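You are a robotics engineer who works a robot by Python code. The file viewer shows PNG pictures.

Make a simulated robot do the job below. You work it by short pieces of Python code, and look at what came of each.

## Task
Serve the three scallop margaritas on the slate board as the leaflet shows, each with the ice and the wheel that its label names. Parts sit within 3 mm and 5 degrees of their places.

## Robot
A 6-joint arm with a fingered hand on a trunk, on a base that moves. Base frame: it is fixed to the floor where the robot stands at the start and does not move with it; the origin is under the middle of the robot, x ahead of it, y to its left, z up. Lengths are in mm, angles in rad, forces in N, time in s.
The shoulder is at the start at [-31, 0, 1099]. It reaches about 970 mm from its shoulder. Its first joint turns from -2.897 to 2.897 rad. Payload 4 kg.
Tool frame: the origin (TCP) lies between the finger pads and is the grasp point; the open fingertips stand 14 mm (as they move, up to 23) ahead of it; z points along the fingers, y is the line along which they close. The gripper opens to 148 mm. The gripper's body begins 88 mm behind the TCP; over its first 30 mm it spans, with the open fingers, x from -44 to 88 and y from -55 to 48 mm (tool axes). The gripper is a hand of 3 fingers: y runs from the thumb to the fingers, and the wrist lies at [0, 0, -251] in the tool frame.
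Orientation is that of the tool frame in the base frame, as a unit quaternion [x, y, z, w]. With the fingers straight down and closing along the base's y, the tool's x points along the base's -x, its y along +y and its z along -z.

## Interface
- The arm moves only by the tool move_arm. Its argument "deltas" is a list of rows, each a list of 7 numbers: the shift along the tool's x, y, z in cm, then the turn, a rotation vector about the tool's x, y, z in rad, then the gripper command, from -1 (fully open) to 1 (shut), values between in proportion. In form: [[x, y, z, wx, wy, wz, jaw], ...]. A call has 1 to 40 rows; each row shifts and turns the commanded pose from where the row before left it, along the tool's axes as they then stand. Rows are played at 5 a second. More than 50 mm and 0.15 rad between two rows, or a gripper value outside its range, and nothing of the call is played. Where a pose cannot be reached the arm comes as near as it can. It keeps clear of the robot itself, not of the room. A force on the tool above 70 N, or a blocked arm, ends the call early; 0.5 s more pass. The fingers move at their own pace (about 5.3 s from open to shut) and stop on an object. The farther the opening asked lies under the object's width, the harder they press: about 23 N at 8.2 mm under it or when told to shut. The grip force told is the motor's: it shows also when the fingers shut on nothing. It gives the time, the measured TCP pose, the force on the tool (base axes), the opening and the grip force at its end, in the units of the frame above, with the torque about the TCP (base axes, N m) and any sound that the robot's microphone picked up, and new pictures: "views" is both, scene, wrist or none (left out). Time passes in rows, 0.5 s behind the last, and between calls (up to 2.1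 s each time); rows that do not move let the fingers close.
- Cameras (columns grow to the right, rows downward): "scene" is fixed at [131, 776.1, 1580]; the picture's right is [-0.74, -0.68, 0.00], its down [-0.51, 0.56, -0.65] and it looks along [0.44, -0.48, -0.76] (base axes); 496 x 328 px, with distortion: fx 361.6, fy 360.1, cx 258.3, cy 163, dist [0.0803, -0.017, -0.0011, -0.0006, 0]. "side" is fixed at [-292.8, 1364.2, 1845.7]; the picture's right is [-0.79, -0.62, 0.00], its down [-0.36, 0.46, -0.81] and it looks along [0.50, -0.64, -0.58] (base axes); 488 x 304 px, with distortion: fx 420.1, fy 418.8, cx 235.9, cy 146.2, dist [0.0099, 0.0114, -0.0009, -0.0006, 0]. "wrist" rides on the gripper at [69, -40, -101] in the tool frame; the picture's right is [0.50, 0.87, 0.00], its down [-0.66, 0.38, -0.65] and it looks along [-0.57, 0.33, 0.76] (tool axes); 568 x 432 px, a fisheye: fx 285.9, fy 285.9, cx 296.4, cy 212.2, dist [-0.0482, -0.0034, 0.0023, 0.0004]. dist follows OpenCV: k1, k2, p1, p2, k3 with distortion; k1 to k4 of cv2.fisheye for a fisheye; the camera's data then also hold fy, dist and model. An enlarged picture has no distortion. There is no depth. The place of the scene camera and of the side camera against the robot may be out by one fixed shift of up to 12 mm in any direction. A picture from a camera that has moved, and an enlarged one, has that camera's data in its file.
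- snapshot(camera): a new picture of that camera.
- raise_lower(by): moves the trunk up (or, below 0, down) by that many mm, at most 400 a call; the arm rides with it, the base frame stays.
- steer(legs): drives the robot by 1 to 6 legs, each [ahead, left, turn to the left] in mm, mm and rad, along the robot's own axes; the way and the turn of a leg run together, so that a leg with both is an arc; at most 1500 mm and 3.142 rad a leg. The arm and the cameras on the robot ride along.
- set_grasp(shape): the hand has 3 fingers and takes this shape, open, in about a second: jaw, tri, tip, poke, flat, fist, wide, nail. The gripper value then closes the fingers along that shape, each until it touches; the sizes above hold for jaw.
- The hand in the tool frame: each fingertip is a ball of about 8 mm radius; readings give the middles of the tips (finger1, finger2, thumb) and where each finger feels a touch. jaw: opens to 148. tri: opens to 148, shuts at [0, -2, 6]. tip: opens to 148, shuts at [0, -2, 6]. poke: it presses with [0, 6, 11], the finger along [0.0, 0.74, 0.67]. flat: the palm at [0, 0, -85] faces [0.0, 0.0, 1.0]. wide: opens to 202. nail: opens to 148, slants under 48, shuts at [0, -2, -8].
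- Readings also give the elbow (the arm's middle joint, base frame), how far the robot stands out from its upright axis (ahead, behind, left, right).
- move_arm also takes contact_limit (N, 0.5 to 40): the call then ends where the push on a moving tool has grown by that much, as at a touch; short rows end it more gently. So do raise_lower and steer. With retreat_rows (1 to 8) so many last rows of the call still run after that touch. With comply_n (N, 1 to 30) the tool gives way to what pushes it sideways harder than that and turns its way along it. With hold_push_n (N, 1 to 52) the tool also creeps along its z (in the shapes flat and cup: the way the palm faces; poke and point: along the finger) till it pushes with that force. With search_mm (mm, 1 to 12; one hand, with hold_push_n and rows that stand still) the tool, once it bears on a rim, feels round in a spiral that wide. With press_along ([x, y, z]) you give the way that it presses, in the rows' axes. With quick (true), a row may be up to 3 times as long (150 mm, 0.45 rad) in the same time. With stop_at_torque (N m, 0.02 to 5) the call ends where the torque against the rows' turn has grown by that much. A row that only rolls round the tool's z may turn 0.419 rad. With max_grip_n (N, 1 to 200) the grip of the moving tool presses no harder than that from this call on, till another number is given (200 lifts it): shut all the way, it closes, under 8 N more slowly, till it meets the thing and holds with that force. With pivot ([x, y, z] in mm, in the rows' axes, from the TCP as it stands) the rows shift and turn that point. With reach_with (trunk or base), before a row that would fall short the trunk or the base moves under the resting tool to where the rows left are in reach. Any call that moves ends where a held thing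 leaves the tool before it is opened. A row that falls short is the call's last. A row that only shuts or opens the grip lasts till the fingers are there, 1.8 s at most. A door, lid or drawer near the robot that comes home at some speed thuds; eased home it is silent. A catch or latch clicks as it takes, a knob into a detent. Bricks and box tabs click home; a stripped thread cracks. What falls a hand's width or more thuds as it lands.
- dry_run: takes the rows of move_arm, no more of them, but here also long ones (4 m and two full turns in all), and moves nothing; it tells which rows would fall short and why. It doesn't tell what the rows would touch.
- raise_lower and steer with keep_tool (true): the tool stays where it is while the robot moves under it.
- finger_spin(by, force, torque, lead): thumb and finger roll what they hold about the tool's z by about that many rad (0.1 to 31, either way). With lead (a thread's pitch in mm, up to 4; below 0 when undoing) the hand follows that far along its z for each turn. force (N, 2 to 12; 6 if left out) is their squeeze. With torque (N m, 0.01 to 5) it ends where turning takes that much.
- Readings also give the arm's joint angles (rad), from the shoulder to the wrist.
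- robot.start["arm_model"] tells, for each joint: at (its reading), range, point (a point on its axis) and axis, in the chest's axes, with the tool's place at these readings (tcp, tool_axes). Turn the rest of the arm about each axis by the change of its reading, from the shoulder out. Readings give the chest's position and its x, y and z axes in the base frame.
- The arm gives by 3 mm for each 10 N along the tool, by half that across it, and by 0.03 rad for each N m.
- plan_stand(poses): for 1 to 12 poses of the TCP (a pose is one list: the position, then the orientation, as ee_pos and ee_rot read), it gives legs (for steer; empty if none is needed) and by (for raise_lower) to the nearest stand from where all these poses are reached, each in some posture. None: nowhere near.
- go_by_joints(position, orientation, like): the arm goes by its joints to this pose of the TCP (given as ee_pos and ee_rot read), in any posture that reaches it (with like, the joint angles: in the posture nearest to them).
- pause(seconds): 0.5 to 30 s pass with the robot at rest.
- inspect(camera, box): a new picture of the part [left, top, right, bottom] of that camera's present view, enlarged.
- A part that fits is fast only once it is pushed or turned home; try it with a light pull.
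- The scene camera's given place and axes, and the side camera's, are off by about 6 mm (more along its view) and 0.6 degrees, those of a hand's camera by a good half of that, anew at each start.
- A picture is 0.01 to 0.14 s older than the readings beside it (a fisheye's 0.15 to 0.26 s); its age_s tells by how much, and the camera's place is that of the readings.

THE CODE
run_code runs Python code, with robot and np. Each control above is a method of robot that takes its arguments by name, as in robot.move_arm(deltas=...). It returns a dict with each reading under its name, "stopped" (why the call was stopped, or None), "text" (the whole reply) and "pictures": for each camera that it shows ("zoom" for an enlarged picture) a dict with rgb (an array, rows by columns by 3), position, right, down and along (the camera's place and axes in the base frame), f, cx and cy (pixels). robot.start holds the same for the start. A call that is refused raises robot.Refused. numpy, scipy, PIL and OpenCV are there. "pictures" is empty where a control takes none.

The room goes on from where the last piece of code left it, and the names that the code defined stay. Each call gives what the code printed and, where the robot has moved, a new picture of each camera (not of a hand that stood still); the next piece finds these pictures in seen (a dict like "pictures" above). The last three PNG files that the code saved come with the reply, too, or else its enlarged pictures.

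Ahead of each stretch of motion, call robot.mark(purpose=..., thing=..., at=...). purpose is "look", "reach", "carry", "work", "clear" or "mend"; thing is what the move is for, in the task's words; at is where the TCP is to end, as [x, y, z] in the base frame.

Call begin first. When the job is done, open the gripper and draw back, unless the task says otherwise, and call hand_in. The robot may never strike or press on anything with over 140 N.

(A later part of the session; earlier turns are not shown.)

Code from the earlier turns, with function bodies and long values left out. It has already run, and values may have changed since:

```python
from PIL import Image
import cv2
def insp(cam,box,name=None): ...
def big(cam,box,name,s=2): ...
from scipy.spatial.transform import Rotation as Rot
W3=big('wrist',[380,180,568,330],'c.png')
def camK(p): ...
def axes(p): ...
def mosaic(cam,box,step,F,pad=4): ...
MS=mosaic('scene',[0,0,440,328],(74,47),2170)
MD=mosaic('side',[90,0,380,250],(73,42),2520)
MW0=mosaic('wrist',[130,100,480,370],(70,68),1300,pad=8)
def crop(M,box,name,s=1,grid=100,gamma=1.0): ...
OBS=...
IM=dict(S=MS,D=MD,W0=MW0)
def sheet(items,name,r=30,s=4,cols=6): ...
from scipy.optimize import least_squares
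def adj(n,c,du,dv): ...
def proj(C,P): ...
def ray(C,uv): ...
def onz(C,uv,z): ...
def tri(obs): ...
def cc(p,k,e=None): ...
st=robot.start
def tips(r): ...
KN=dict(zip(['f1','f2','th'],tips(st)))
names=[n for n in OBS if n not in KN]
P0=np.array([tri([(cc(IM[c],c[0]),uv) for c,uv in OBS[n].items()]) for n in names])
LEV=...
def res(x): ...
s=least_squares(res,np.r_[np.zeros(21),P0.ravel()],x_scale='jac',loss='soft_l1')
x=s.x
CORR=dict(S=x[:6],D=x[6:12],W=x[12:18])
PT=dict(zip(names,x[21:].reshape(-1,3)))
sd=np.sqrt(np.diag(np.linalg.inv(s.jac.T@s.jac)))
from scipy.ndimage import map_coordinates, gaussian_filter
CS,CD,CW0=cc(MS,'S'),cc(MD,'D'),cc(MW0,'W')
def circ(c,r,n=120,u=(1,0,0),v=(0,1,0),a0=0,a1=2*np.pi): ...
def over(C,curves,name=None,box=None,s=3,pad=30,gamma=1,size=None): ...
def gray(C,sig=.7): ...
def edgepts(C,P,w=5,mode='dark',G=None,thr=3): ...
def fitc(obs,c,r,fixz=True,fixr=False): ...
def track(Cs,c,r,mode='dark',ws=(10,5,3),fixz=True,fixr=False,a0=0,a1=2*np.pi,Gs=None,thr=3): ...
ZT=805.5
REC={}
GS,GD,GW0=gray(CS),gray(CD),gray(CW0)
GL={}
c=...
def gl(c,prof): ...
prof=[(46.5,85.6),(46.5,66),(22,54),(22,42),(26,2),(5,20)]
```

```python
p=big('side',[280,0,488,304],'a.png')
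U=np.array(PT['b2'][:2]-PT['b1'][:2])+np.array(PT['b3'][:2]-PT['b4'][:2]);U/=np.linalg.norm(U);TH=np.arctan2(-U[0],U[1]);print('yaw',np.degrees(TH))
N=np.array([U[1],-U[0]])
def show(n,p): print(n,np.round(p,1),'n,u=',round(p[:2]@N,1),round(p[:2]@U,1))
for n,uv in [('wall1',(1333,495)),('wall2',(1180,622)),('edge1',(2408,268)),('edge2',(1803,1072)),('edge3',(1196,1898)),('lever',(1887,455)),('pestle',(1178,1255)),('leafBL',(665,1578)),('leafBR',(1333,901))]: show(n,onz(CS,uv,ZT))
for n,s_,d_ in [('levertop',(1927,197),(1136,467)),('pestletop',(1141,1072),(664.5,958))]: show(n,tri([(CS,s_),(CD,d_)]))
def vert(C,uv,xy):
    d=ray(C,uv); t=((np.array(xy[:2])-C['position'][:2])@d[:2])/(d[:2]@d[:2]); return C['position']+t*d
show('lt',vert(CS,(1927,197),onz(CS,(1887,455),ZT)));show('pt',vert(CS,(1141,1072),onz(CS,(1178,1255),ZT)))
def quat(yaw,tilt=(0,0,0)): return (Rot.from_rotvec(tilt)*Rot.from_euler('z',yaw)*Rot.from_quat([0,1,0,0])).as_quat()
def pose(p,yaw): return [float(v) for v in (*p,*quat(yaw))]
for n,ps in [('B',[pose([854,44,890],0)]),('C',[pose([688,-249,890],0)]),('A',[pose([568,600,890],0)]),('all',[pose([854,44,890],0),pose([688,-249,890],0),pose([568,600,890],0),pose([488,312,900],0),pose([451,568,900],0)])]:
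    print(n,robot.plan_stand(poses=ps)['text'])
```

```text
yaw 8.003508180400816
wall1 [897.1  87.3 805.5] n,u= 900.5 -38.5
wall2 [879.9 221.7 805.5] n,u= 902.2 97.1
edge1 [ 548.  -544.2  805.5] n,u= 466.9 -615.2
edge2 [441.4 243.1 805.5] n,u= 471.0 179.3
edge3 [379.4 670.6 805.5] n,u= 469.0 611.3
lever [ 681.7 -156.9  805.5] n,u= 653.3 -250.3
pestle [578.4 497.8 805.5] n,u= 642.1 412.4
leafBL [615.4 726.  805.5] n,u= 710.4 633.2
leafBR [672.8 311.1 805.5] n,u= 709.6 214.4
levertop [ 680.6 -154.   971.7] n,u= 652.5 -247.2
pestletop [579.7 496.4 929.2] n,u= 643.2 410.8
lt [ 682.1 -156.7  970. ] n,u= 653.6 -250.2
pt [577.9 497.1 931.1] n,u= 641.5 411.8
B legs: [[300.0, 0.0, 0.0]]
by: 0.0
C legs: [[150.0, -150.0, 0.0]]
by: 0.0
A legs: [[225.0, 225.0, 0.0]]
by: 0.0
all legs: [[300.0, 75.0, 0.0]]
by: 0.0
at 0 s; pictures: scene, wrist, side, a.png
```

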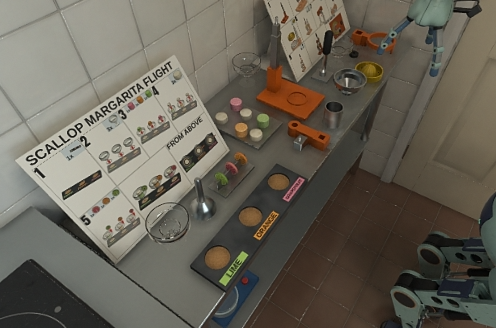

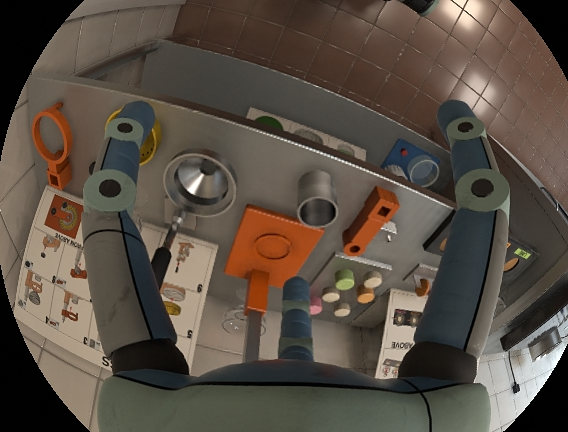

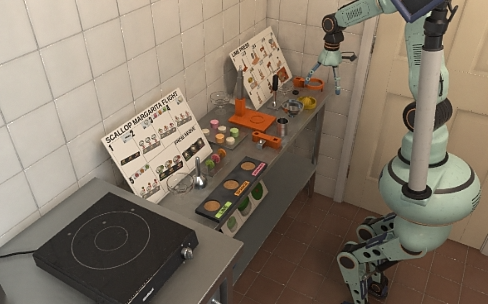

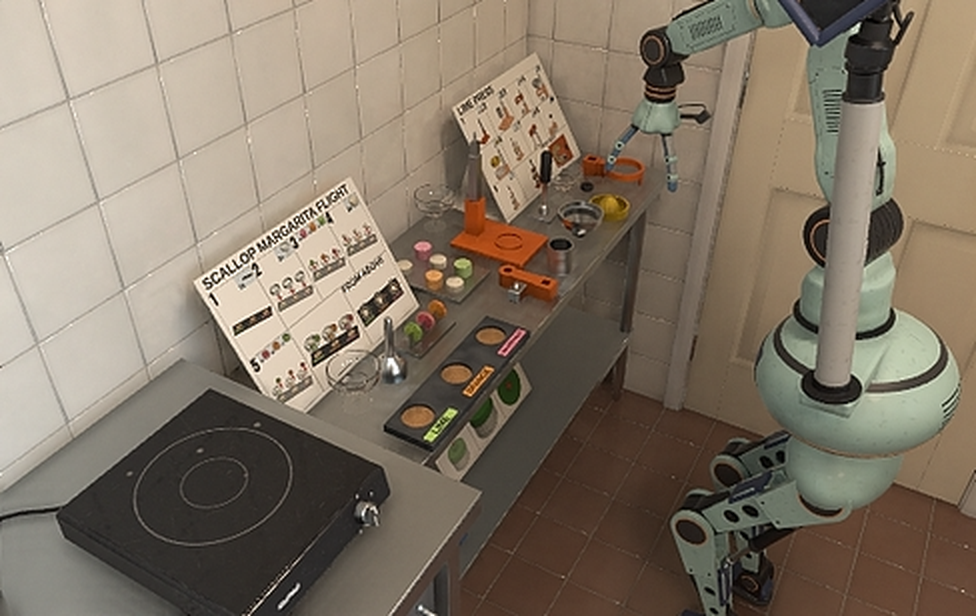

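```python
crop(MS,[1100,700,2613,1960],'a.png',s=.9)
PD=insp('side',[210,170,460,304]); Image.fromarray(PD['rgb']).resize((976,608)).save('b.png')
PW=insp('wrist',[230,0,500,200]); Image.fromarray(PW['rgb']).resize((1136,1136)).save('c.png')
print(robot.dry_run(deltas=[[-24,9.2,15.9,0,0,0,-1],[-2,0,0,0,0,0,-1],[-2,0,0,0,0,0,-1],[-1,0,0,0,0,0,-1],[-1,0,0,0,0,0,-1],[-1,0,0,0,0,0,-1],[-2,0,0,0,0,0,-1]])['text'])
```

```text
would fall short: row 6, 7 (row 6: the arm is stretched; short by 10.0 mm and 0.0 rad; no clear posture reaches the last pose from here; it does with the base 100.0 mm ahead and 0.0 to the left; it does with the tool turned by [0.367, -0.367, 0.0] rad about the base axes; with reach_with the robot looks for a place from which the rows are in reach)
fingertips at the last pose, as now bent (base frame): [[651.0, 42.0, 883.0], [793.0, 42.0, 883.0], [722.0, -81.0, 883.0]]
at 0 s; pictures: scene, wrist, side, a.png, b.png, c.png
```

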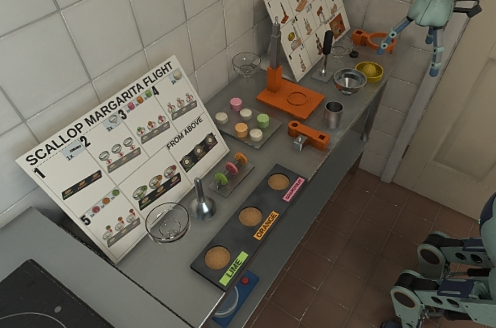

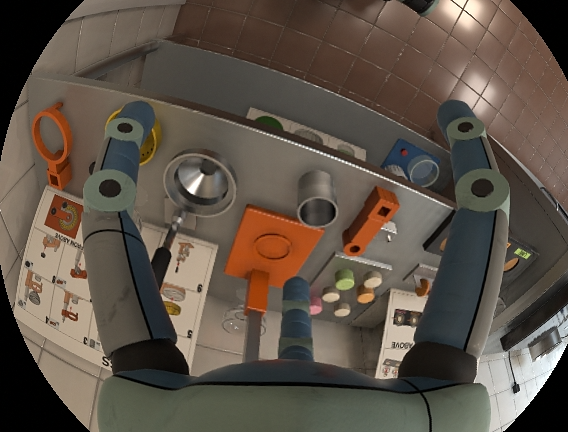

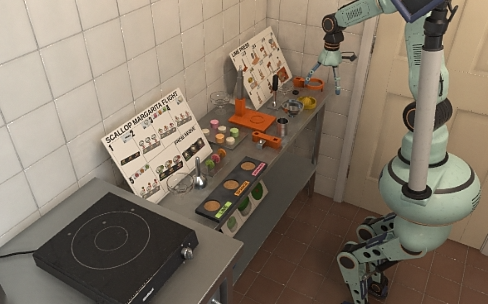

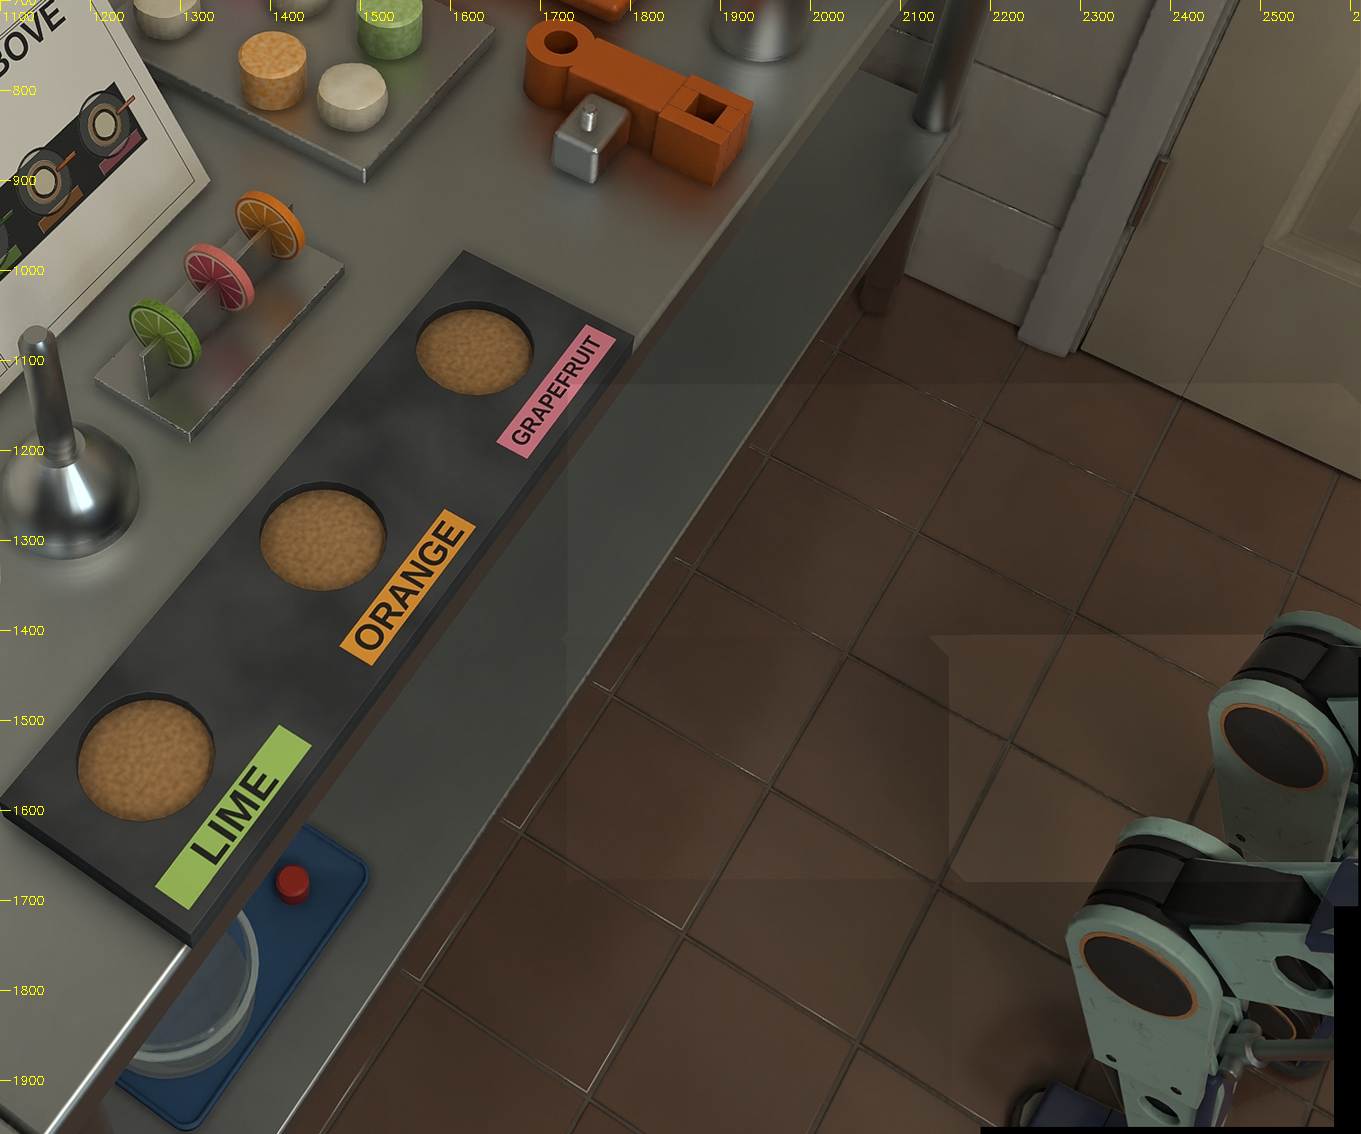

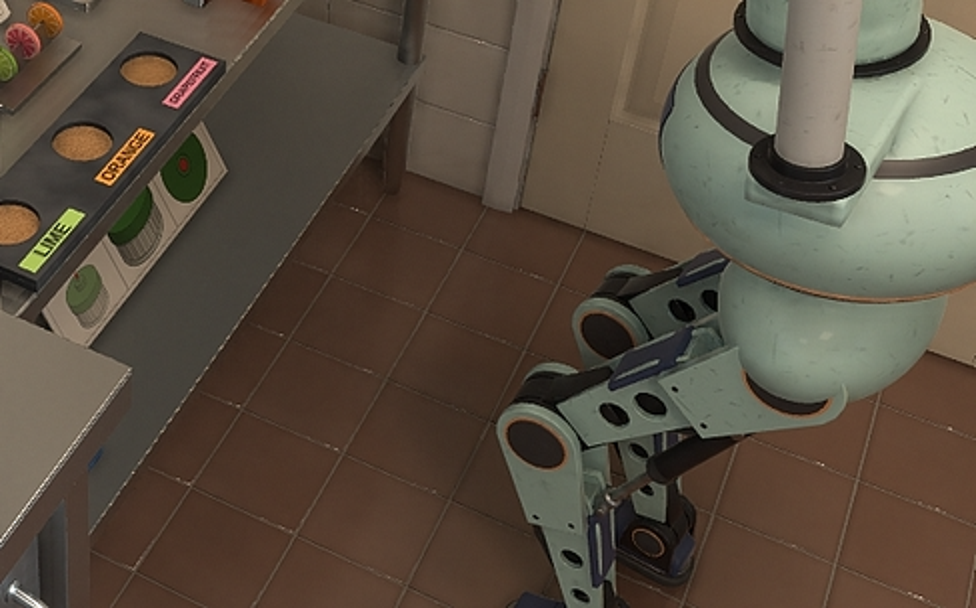

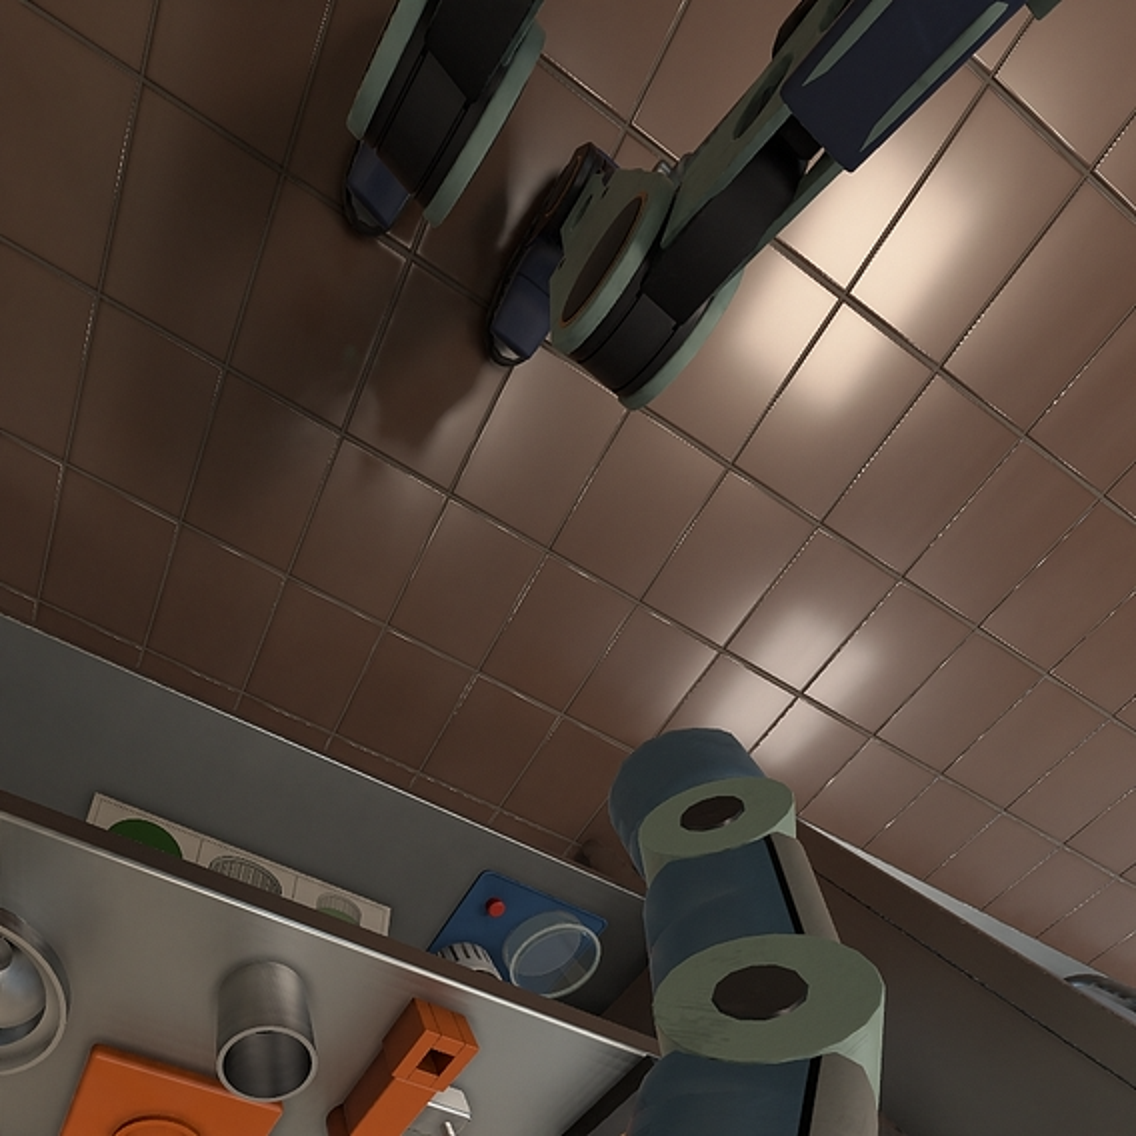

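```python
CPD,CPW=cc(PD,'D'),cc(PW,'W')
show('knee',tri([(CS,(2365.6,1782.2)),(CPD,(268.3,221.3)),(CPW,(350,162))]))
show('toe',onz(CPW,(255,182),10))
show('shelfbtn',tri([(CS,(1425,1680)),(CPW,(248,454.5))]))
show('stove corner',tri([(CD,(943,1473)),(cc(W3,'W'),(1136/2,435/2))]))
for z in (250,280,300): show('shelf edge',onz(CS,(1100+500/.9,700+820/.9),z)),show('shelf edgeW',onz(CPW,(165,374),z))
# small parts
PARTS={}
for n,s_,w_ in [('iceG',(1533,704),(1333.5,1089.5)),('iceO',(1403,759.3),(1440,1163)),('iceP',(1372,607),(1191,1214)),('s1',(1492,796),(1472,1085)),('s2',(1431,672),(1269,1151)),('s3',(1285,697),(1327,1230))]:
    PARTS[n]=tri([(CS,s_),(CW0,w_)]);show(n,PARTS[n])
cur=[]
for n,p in PARTS.items():
    cur+=[np.vstack([circ(p,16,24),circ([*p[:2],813.5],17.5 if n[0]=='i' else 16,24)])]
a=over(CS,cur,'a.png',size=1200);over(CW0,cur,'b.png',size=1200)
crop(MS,[1190,890,1500,1210],'c.png',s=4,grid=20)
```

```text
knee [ 77.4 142.9 394.3] n,u= 96.5 130.7
toe [ 74.9 117.1  10. ] n,u= 90.5 105.5
shelfbtn [527.4 422.4 303.4] n,u= 581.1 344.8
stove corner [226.7 670.5 870.1] n,u= 317.9 632.4
shelf edge [465.2 275.  250. ] n,u= 498.9 207.6
shelf edgeW [481.1 120.1 250. ] n,u= 493.2 51.9
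shelf edge [457.8 286.4 280. ] n,u= 493.2 219.8
shelf edgeW [475.9 111.7 280. ] n,u= 486.8 44.3
shelf edge [452.8 293.9 300. ] n,u= 489.3 228.0
shelf edgeW [472.4 106.1 300. ] n,u= 482.6 39.3
iceG [668.  172.  841.8] n,u= 685.4 77.3
iceO [688.6 244.1 842. ] n,u= 715.9 145.8
iceP [778.6 173.5 842.5] n,u= 795.1 63.4
s1 [645.3 227.5 833.7] n,u= 670.7 135.4
s2 [728.2 182.7 834.2] n,u= 746.5 79.5
s3 [770.6 245.4 833.6] n,u= 797.3 135.7
at 0 s; pictures: a.png, b.png, c.png
```

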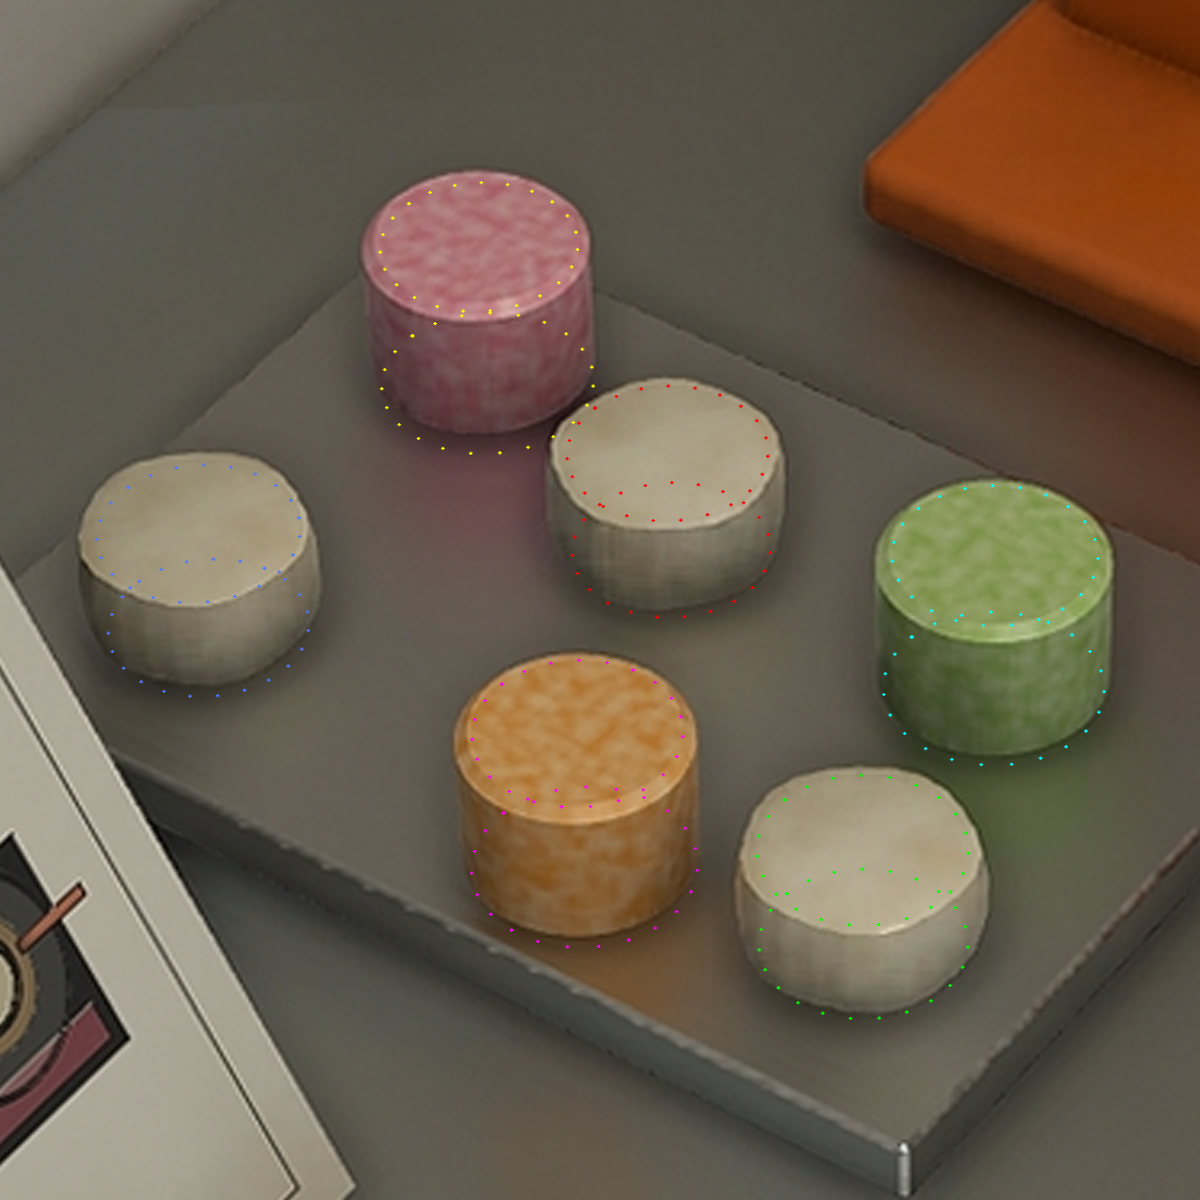

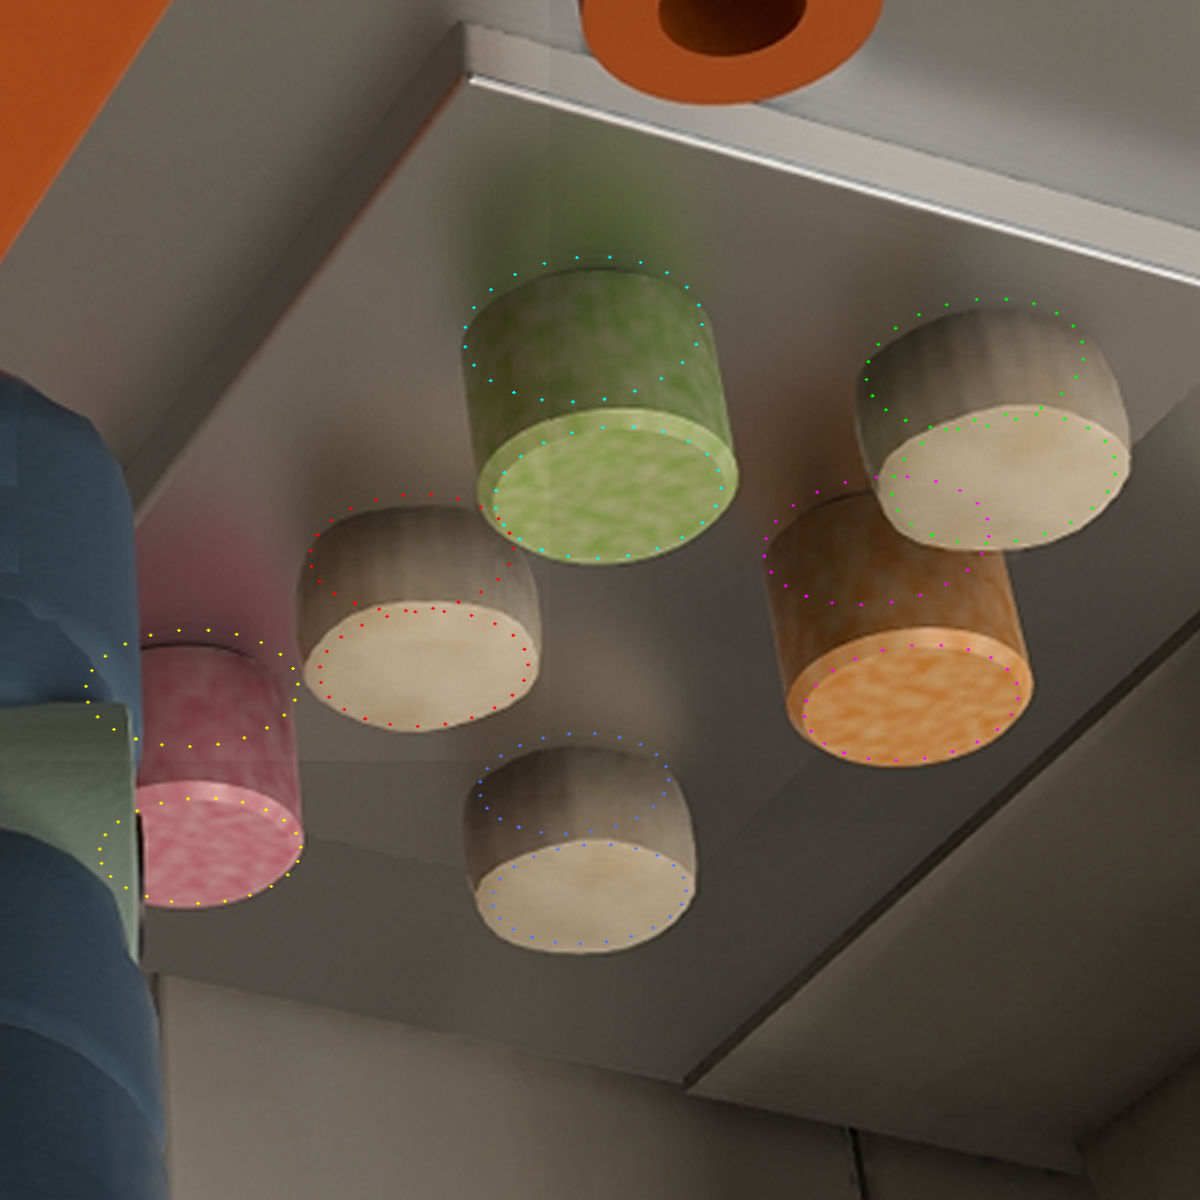

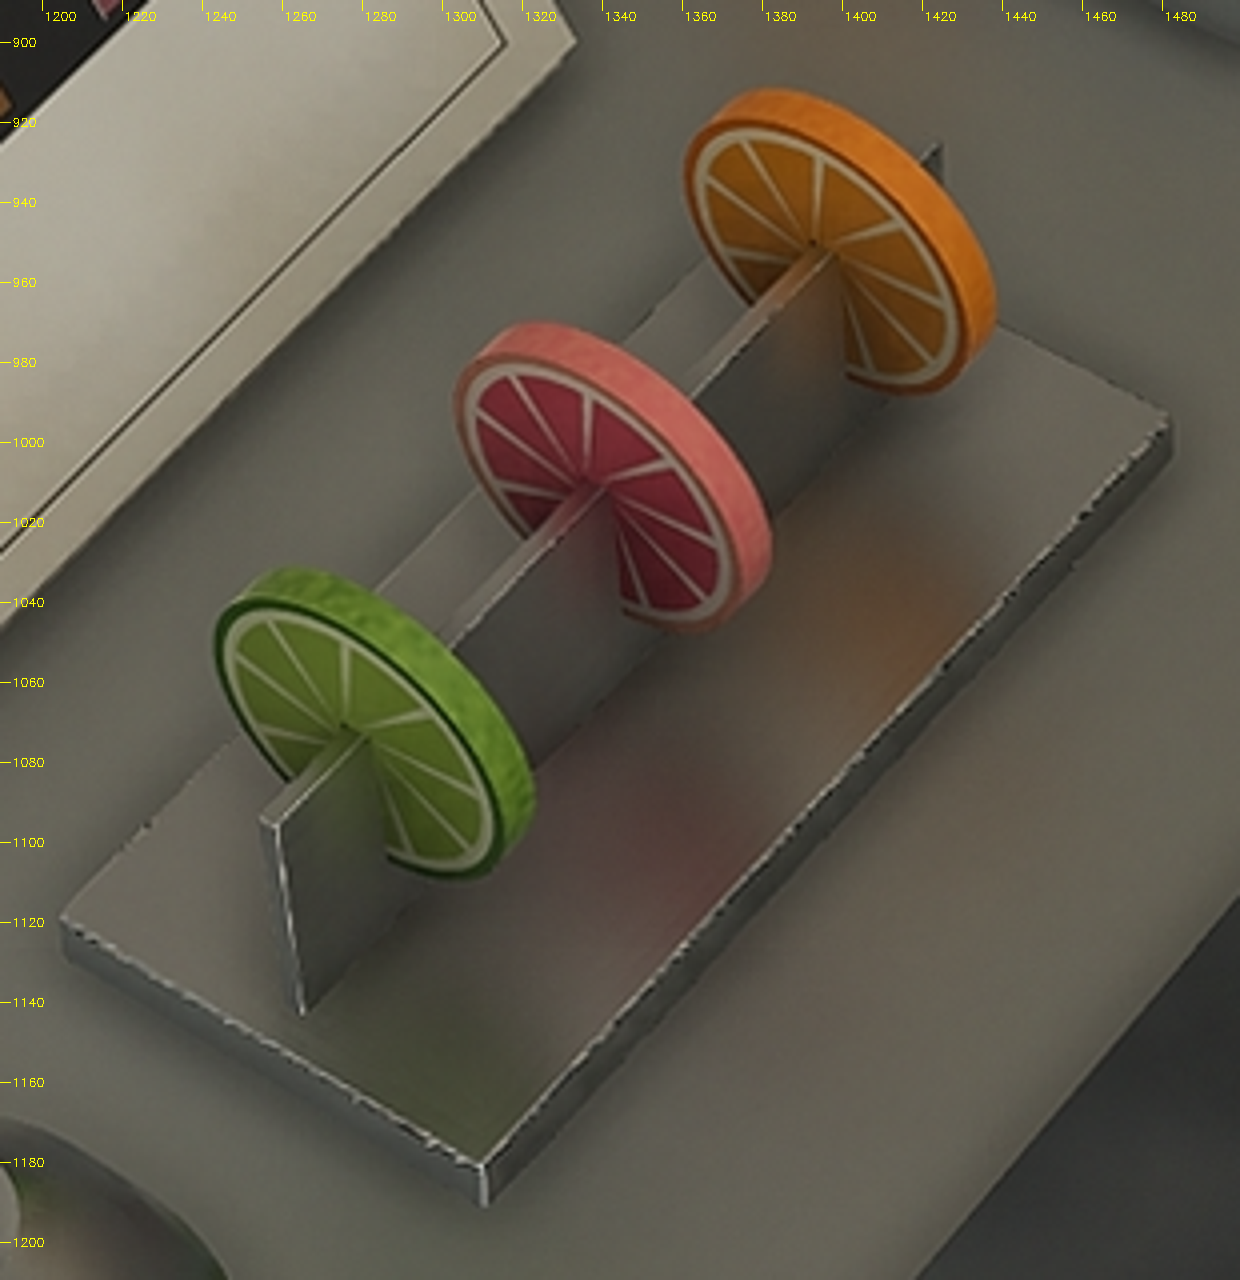

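```python
def onpl(C,uv,p,n):
    d=ray(C,uv); n=np.array(n,float); return C['position']+d*(((np.array(p)-C['position'])@n)/(d@n))[...,None]
tcp=np.array(st['ee_pos']);rad=np.array([.866,.5,0]);nn=np.array([-.5,.866,0])
for lab,uv,off in [('j2',(2298,218),11),('j3',(2249,281),10),('tip',(2223,317),0),('base',(2398,125),0),('bodyedge',(2374,95),0)]:
    q=onpl(CS,uv,tcp+nn*off,nn)-tcp; print(lab,round(q@rad,1),round(-q[2],1))
U3=np.r_[U,0];N3=np.r_[N,0];Z3=np.array([0,0,1.])
# leaflet plane
up=PT['l3']-PT['l1'];up-=U3*(up@U3);up/=np.linalg.norm(up);ln=np.cross(U3,up);print(up,np.degrees(np.arccos(up[2])))
for n,uv in [('TR',(556,540)),('TL',(90,850))]: show(n,onpl(CD,uv,PT['l1'],ln))
for n,uv in [('TR2',(1104,171)),('TL2',(857,333))]: show(n,onpl(CD,uv,PT['l2'],ln))
show('l2',PT['l2']);show('post',PT['post'])
for n in GL: show(n,GL[n])
def rect(C,o,ex,ey,w,h,s):
    yy,xx=np.mgrid[:int(h*s),:int(w*s)]; P=o+xx[...,None]/s*ex+yy[...,None]/s*ey; uv=proj(C,P).astype(np.float32)
    return cv2.remap(C['rgb'],uv[...,0],uv[...,1],cv2.INTER_CUBIC)
Image.fromarray(rect(CS,PT['l1']+U3*275+up*130,-U3,-up,280,130,5.5)).save('a.png')
bb=onz(CS,(1190+304/4,890+1015/4),809.9);show('bladebase',bb);bt=vert(CS,(1190+274/4,890+824/4),bb);show('bladetop',bt)
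rk=PT['r2']-PT['r1'];rk/=np.linalg.norm(rk);print(np.degrees(np.arctan2(-rk[0],rk[1])))
for n,uv in [('L',(344,727)),('G',(585,477)),('O',(813,244))]: show(n,onz(CS,(1190+uv[0]/4-.4,890+uv[1]/4-.4),bt[2]+.5))
```

```text
j2 66.6 -49.4
j3 78.4 -18.1
tip 83.3 6.3
base 37.5 -87.4
bodyedge 50.1 -98.6
[0.49427915 0.06949727 0.86652077] 29.943186190108552
TR [ 817.6  332.1 1065.7] n,u= 855.8 215.0
TL [ 760.6  746.6 1067.9] n,u= 857.1 633.4
TR2 [ 927.8 -462.3 1064.8] n,u= 854.4 -587.0
TL2 [ 871.3  -48.1 1067.9] n,u= 856.2 -168.9
l2 [727.7 -76.9 814.1] n,u= 709.9 -177.5
post [ 753.    20.3 1064.2] n,u= 748.4 -84.7
A [567.6 600.  891.1] n,u= 645.6 515.2
B [853.8  44.1 891.1] n,u= 851.6 -75.2
C [ 688.4 -248.7  891.1] n,u= 647.1 -342.1
bladebase [590.  434.7 809.9] n,u= 644.8 348.3
bladetop [590.1 434.9 844.4] n,u= 644.9 348.5
7.312621051162724
L [594.  421.  844.9] n,u= 646.8 334.2
G [599.3 379.2 844.9] n,u= 646.3 292.1
O [604.3 338.2 844.9] n,u= 645.5 250.7
at 0 s; pictures: a.png
```

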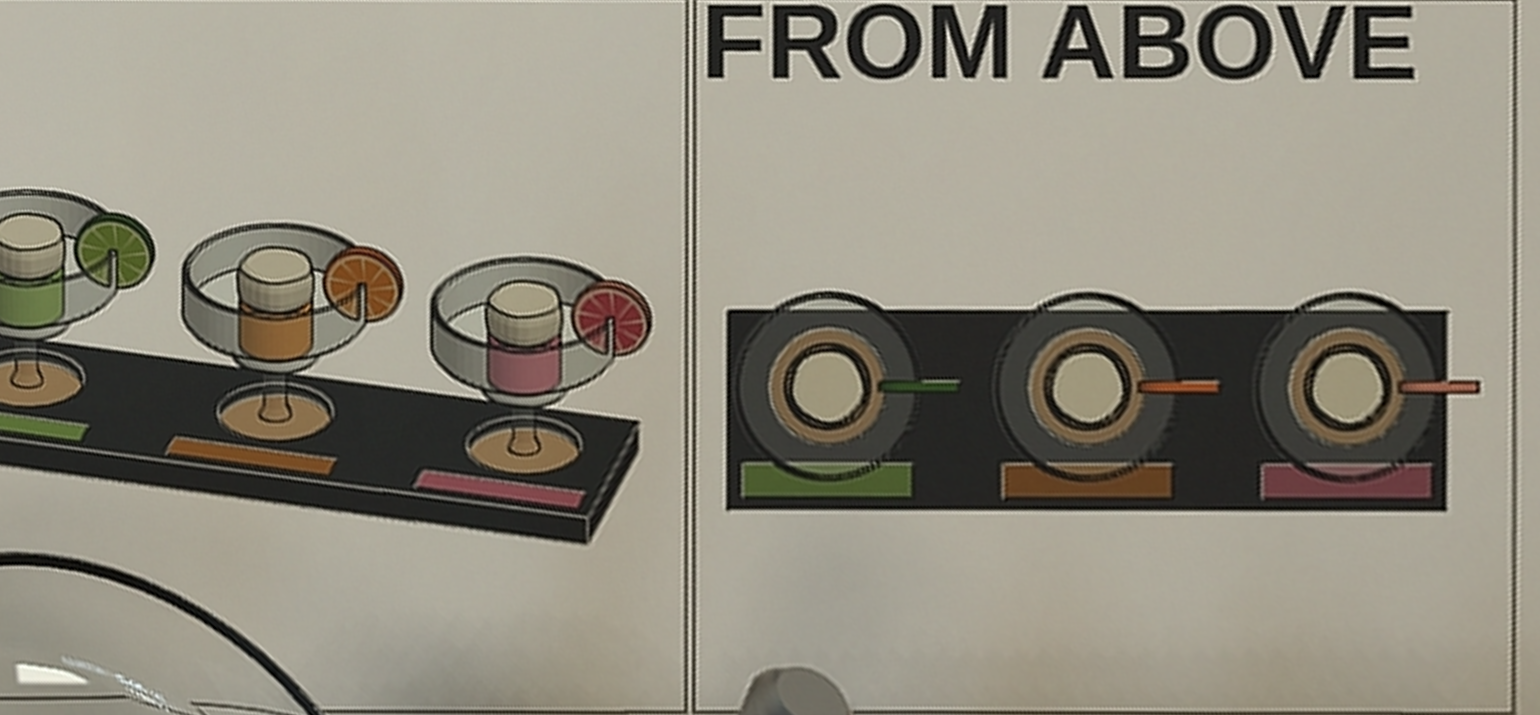

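```python
robot.mark(purpose='reach',thing='glass by the lime press lever',at=[688,-249,895])
last=robot.steer(legs=[[225,120,0]])
print(last['text'])
```

```text
t: 1.7
ee_pos: [620.6, 28.9, 1047.0]
ee_rot: [-0.001, 1.0, -0.001, -0.001]
contact_force: [0.0, 0.3, -0.3]
moment: [-0.02, 0.07, 0.0]
finger_gap: 148.0
gripper_force: 0.1
shape: jaw
fingertips: [[70.4, 41.5, 5.3], [-71.1, 41.3, 6.0], [0.2, -81.4, 6.8]]
joint angles: [0.232, 0.079, 0.0, 1.92, 0.04, 0.995, -1.822]
elbow: [314.1, 104.7, 1454.8]
trunk travel left (down, up): [-251.0, 66.0]
robot x, y, heading: [225.1, 120.8, 0.004]
stands out: [477.0, 291.0, 337.0, 260.0]
chest position: [167.5, 119.9, 1102.6]
chest axes: [[0.9878, 0.0015, -0.1556], [-0.0017, 1.0, -0.0007], [0.1556, 0.001, 0.9878]]
at 2 s; pictures: scene, wrist, side
```

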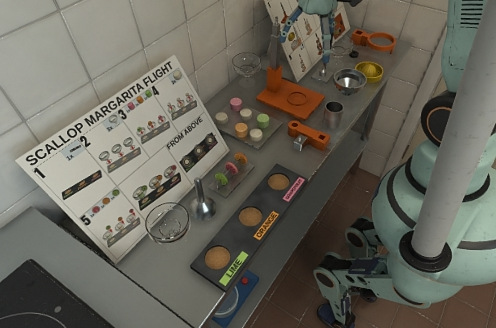

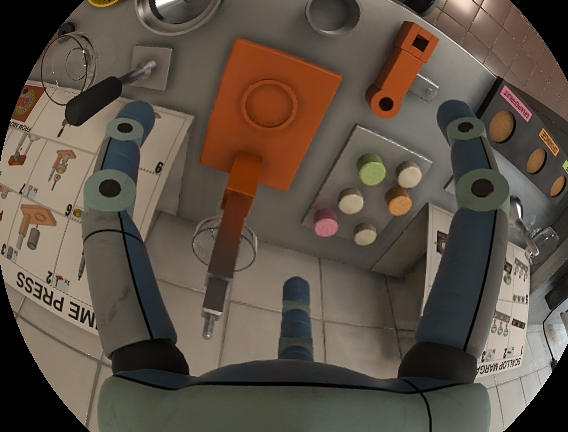

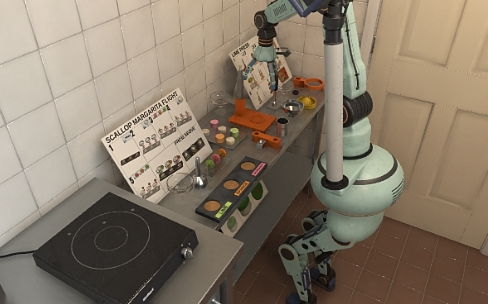

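```python
def rawproj(p,P):
    q=(np.atleast_2d(P)-p['position'])@axes(p); d=p['dist']
    if p['model']=='fisheye':
        r=np.hypot(q[:,0],q[:,1]);th=np.arctan2(r,q[:,2]);td=th*(1+d[0]*th**2+d[1]*th**4+d[2]*th**6+d[3]*th**8);xy=q[:,:2]*(td/np.maximum(r,1e-9))[:,None]
    else:
        xy=q[:,:2]/q[:,2:];r2=(xy**2).sum(1,keepdims=True);xy=xy*(1+d[0]*r2+d[1]*r2**2)
    return xy*[p['f'],p['fy']]+[p['cx'],p['cy']]
RAW={}
def snap():
    r=robot.snapshot(camera='wrist');RAW['wrist']=r['pictures']['wrist'];return r
RAW['scene']=st['pictures']['scene'];RAW['side']=st['pictures']['side']
KEY=dict(scene='S',side='D',wrist='W')
def cc(p,k,e=None):
    e=CORR[k] if e is None else e
    R=axes(p);R0=p.get('Rraw',R); d=dict(p); pos=p.get('pos0',p['position']); d['pos0']=pos
    d['position']=np.array(pos,float)+R0@e[:3]; d['R']=R0@Rot.from_rotvec(e[3:]).as_matrix()@R0.T@R; d['k']=k; return d
def look(cam,P,pad=8,minhalf=24):
    raw=RAW[cam];uv=rawproj(raw,P);h,w=raw['rgb'].shape[:2]
    c=(uv.min(0)+uv.max(0))/2;hs=np.maximum((uv.max(0)-uv.min(0))/2+pad,minhalf)
    box=[int(max(0,c[0]-hs[0])),int(max(0,c[1]-hs[1])),int(min(w,c[0]+hs[0])),int(min(h,c[1]+hs[1]))]
    p=insp(cam,box);p['Rraw']=axes(raw);return cc(p,KEY[cam])
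r=snap();print(r['text']);R1=last
V1={}
for n in ['ring','hole','sq','iceG','iceO','l1','l2','t1','t2','post','G3','G4','G2','b4']:
    V1[n]=look('wrist',PT[n],minhalf=40);print(n,V1[n]['f'],V1[n]['along'],proj(V1[n],PT[n]).round(1))
def aimed(C,P,f,half,upv=None):
    # virtual pinhole view centred on P
    z=np.array(P)-C['position'];z/=np.linalg.norm(z);y=C['R'][:,1] if upv is None else -np.array(upv,float);x=np.cross(y,z);x/=np.linalg.norm(x);y=np.cross(z,x)
    V=dict(position=C['position'],R=np.c_[x,y,z],f=f,cx=half,cy=half)
    yy,xx=np.mgrid[:2*half,:2*half];uv=proj(C,C['position']+100*ray(V,np.dstack([xx,yy]))).astype(np.float32)
    V['rgb']=cv2.remap(C['rgb'],uv[...,0],uv[...,1],cv2.INTER_CUBIC);V['src']=C;return V
def back(V,uv): return proj(V['src'],V['position']+100*ray(V,uv))
A1={n:aimed(V1[n],PT[n],2400 if n!='ring' else 1400,150) for n in V1}
sheet([(n,A1[n],(150,150)) for n in A1],'a.png',r=150,s=1,cols=5)
T=tips(last);H1={c:look(c,T,pad=12) for c in ('scene','side')}
sheet([(c+str(i),H1[c],proj(H1[c],T[i])) for c in H1 for i in range(3)],'b.png')
```

```text
taken
ring 1590.6 [ 0.5641  0.326  -0.7586] [317.  305.5]
hole 1396.0 [ 0.5641  0.326  -0.7586] [261.  320.1]
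sq 873.7 [ 0.5641  0.326  -0.7586] [239.6 339.8]
iceG 1755.3 [ 0.5641  0.326  -0.7586] [277.8 294. ]
iceO 1673.6 [ 0.5641  0.326  -0.7586] [273.4 280.7]
l1 1466.7 [ 0.5641  0.326  -0.7586] [260.9 281.6]
l2 1368.6 [ 0.5641  0.326  -0.7586] [346.  319.1]
t1 1360.8 [ 0.5641  0.326  -0.7586] [256.6 308. ]
t2 1625.5 [ 0.5641  0.326  -0.7586] [273.2 309. ]
post 1318.4 [ 0.5641  0.326  -0.7586] [350.2 219.8]
G3 324.8 [ 0.5641  0.326  -0.7586] [221.5 475.7]
G4 625.5 [ 0.5641  0.326  -0.7586] [204.7 343. ]
G2 304.0 [ 0.5641  0.326  -0.7586] [301.8 484.7]
b4 329.8 [ 0.5641  0.326  -0.7586] [217.7 470.7]
at 2 s; pictures: a.png, b.png
```

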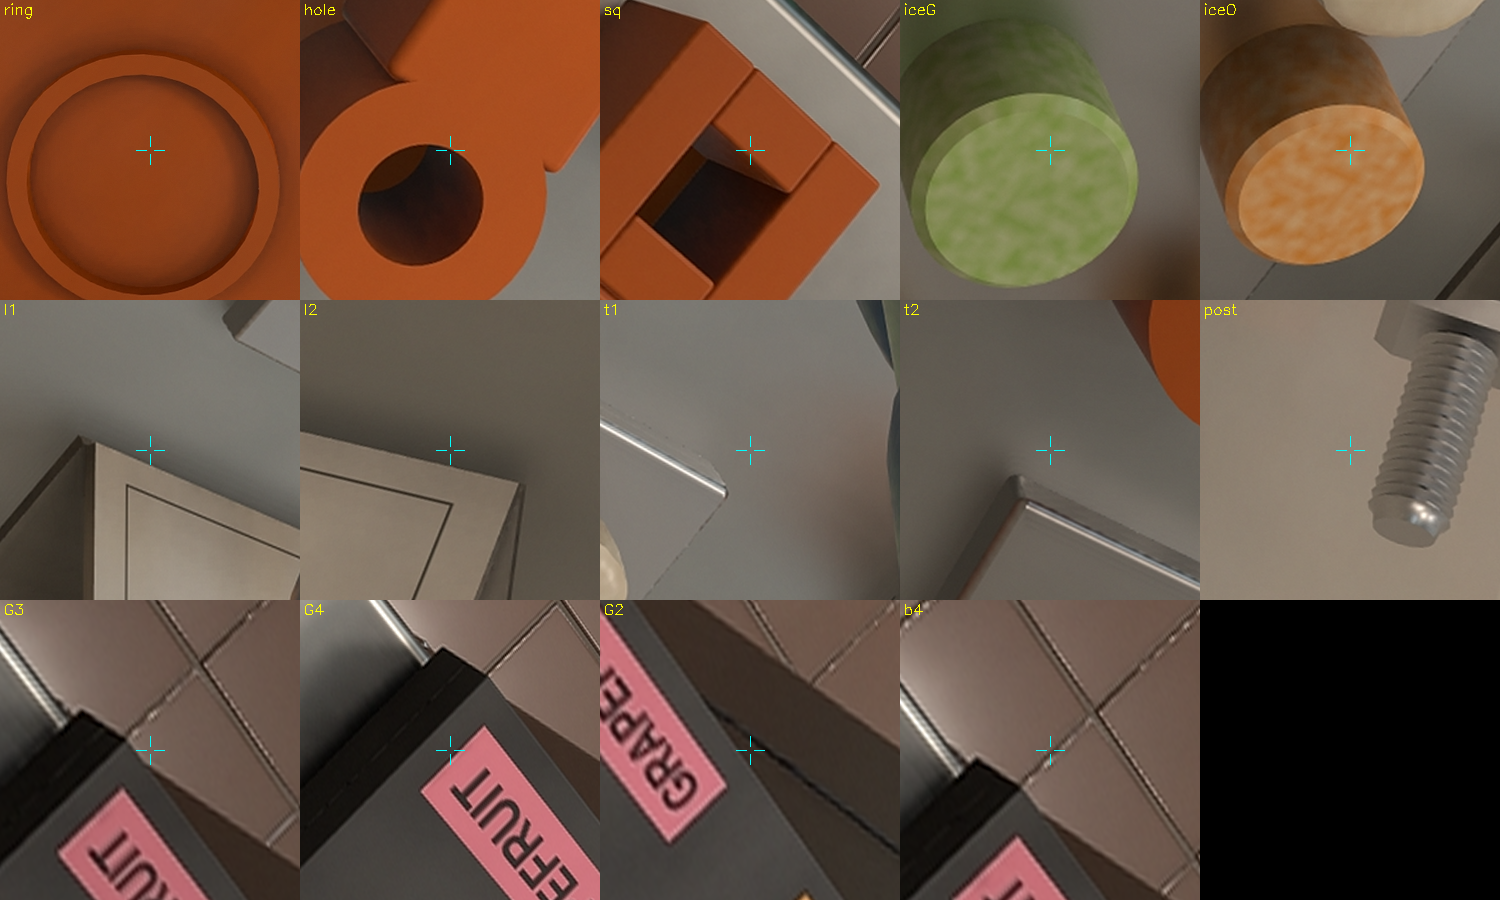

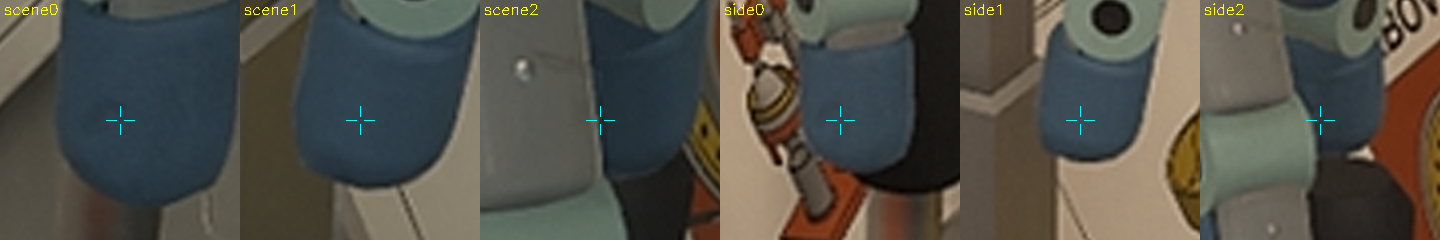

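```python
def lite(p): return {k:v for k,v in p.items() if k not in('rgb','src')}
OB=[]  # name, cam, uv, sigma(rad), stand
for n,o in OBS.items():
    for c,uv in o.items():
        if n=='post' and 0: continue
        OB.append((n,lite(cc(IM[c],c[0])),np.array(uv),(2.5 if n in KN or n=='post' else 1)/IM[c]['f'],0))
KNS={n:(p,0) for n,p in KN.items()}
def add(A,picks,cols=5,sig=.0012,half=150):
    for n,uv in picks.items():
        uv=np.array(uv,float)%(2*half); OB.append((n,lite(A[n]['src']),back(A[n],uv),sig,1))
add(A1,dict(ring=(143,185),hole=(421,205),sq=(714,206),iceG=(1026,197),iceO=(1329,193),l1=(127,485),l2=(452,504),t1=(727,493),t2=(1025,502),post=(1404,524),G3=(122,788),G4=(421,791),G2=(727,786),b4=(1022,787)))
for i,(c,j,d) in enumerate([('scene',0,(23,9)),('scene',1,(7,-4)),('side',0,(17,4)),('side',1,(6,-3))]):
    KNS['T1%d'%j]=(T[j],1);OB.append(('T1%d'%j,lite(H1[c]),proj(H1[c],T[j])+np.array(d)/4,.0012,1))
VIEWS={}
def BA(verbose=True):
    global CORR,PT,ODO,CS,CD,CW0,XV
    names=sorted({o[0] for o in OB if o[0] not in KNS})
    for n in names:
        if n not in PT: PT[n]=tri([(cc(o[1],o[1]['k']),o[2]) for o in OB if o[0]==n])
    vk=sorted({tuple(o[1]['pos0']) for o in OB if o[1]['k']=='W'})
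    R0=np.array([o[1].get('Rraw',axes(o[1])) for o in OB]);pos=np.array([o[1]['pos0'] for o in OB],float)
    dc=np.array([R0[i].T@axes(o[1])@np.r_[(o[2]-[o[1]['cx'],o[1]['cy']])/o[1]['f'],1] for i,o in enumerate(OB)]);dc/=np.linalg.norm(dc,axis=1,keepdims=True)
    ki=np.array(['SDW'.index(o[1]['k']) for o in OB]);sg=np.array([o[3] for o in OB]);w0=np.array([o[4]==0 and o[1]['k']=='W' for o in OB])
    vi=np.array([vk.index(tuple(o[1]['pos0'])) if o[1]['k']=='W' else len(vk) for o in OB]);nv=len(vk)
    def res(x,full=False):
        E=x[:18].reshape(3,6);sh=x[18:21];od=x[21:24];V=np.vstack([x[24:24+6*nv].reshape(-1,6),np.zeros(6)]);P=dict(zip(names,x[24+6*nv:].reshape(-1,3)))
        Ro=Rot.from_euler('z',od[2]);to=np.r_[od[:2],0]
        for n,(p,s) in KNS.items(): P[n]=Ro.apply(p)+to if s==0 else p
        o_=pos+np.einsum('nij,nj->ni',R0,E[ki,:3]+V[vi,:3]);d=np.einsum('nij,nj->ni',R0,Rot.from_rotvec(E[ki,3:]+V[vi,3:]).apply(dc))
        o_[w0]=Ro.apply(o_[w0])+to;d[w0]=Ro.apply(d[w0])
        q=np.array([P[o[0]] for o in OB])-o_;q/=np.linalg.norm(q,axis=1,keepdims=True)
        e=(q-d)/sg[:,None]
        if full: return np.linalg.norm(e,axis=1)
        r=list(e.ravel())
        for g in LEV:
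            z=np.array([P[n][2] for n in g]); r+=list((z-z.mean())/.3)
        for i,k in enumerate('SD'): r+=list((E[i,:3]-axes(IM[k]).T@sh)/[4,4,7])+list(E[i,3:]/.007)
        r+=list(sh/6)+list(E[2,:3]/2.5)+list(E[2,3:]/.004)+list(od/[4,4,.004])+list((V[:-1]/[.15,.15,.15,.0004,.0004,.0004]).ravel())
        return np.array(r)
    x0=np.r_[CORR['S'],CORR['D'],CORR['W'],np.zeros(6+6*nv),np.array([PT[n] for n in names]).ravel()]
    s=least_squares(res,x0,x_scale='jac');s=least_squares(res,s.x,x_scale='jac',loss='soft_l1',max_nfev=60);x=s.x
    sd=np.sqrt(np.diag(np.linalg.pinv(s.jac.T@s.jac,rcond=1e-15)))
    old=dict(PT);CORR=dict(S=x[:6],D=x[6:12],W=x[12:18]);ODO=x[21:24];PT.update(zip(names,x[24+6*nv:].reshape(-1,3)))
    CS,CD,CW0=cc(MS,'S'),cc(MD,'D'),cc(MW0,'W');Ro=Rot.from_euler('z',ODO[2]);CW0['position']=Ro.apply(CW0['position'])+np.r_[ODO[:2],0];CW0['R']=Ro.as_matrix()@CW0['R']
    e=res(x,True);print('cost',round(s.cost,1),'n',len(OB),'bad',[(o[0],o[1]['k'],round(v,1)) for o,v in zip(OB,e) if v>2.5])
    print('W',x[12:18].round(4),'sd',sd[12:18].round(4),'odo',ODO.round(4),sd[21:24].round(4),'ptsd',sd[24+6*nv:27+6*nv].round(2))
    if verbose:
        for n in ['b1','b3','t1','iceG','l2','l5','r1','post']: print(n,PT[n].round(1),(PT[n]-old[n]).round(1))
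np.set_printoptions(suppress=True,linewidth=160)
BA()
```

```text
cost 30.8 n 93 bad [('f1', 'D', np.float64(2.5)), ('T11', 'S', np.float64(2.8))]
W [-12.5539  -3.7054  -1.7792   0.0012  -0.0042  -0.0028] sd [4.4336 2.2746 1.7331 0.0019 0.0034 0.0031] odo [ 4.9257  1.2031 -0.001 ] [1.4029 1.633  0.0019] ptsd [2.16 3.36 3.54]
b1 [541.7 261.6 812. ] [ 9.6 -6.  -9.3]
b3 [391.5 606.6 812. ] [ 7.  -1.6 -9.2]
t1 [622.5 249.1 804.2] [10.8 -6.  -9.3]
iceG [679.7 164.8 832.9] [11.7 -7.3 -8.9]
l2 [741.  -87.9 804.4] [ 13.3 -11.   -9.6]
l5 [ 793.1 -494.2  800.4] [ 15.6 -18.3 -10.8]
r1 [587.6 303.9 800.3] [10.3 -5.5 -9.5]
post [ 760.7   16.5 1062.2] [ 7.8 -3.8 -2. ]
at 2 s; pictures: none, as the robot has not moved
```

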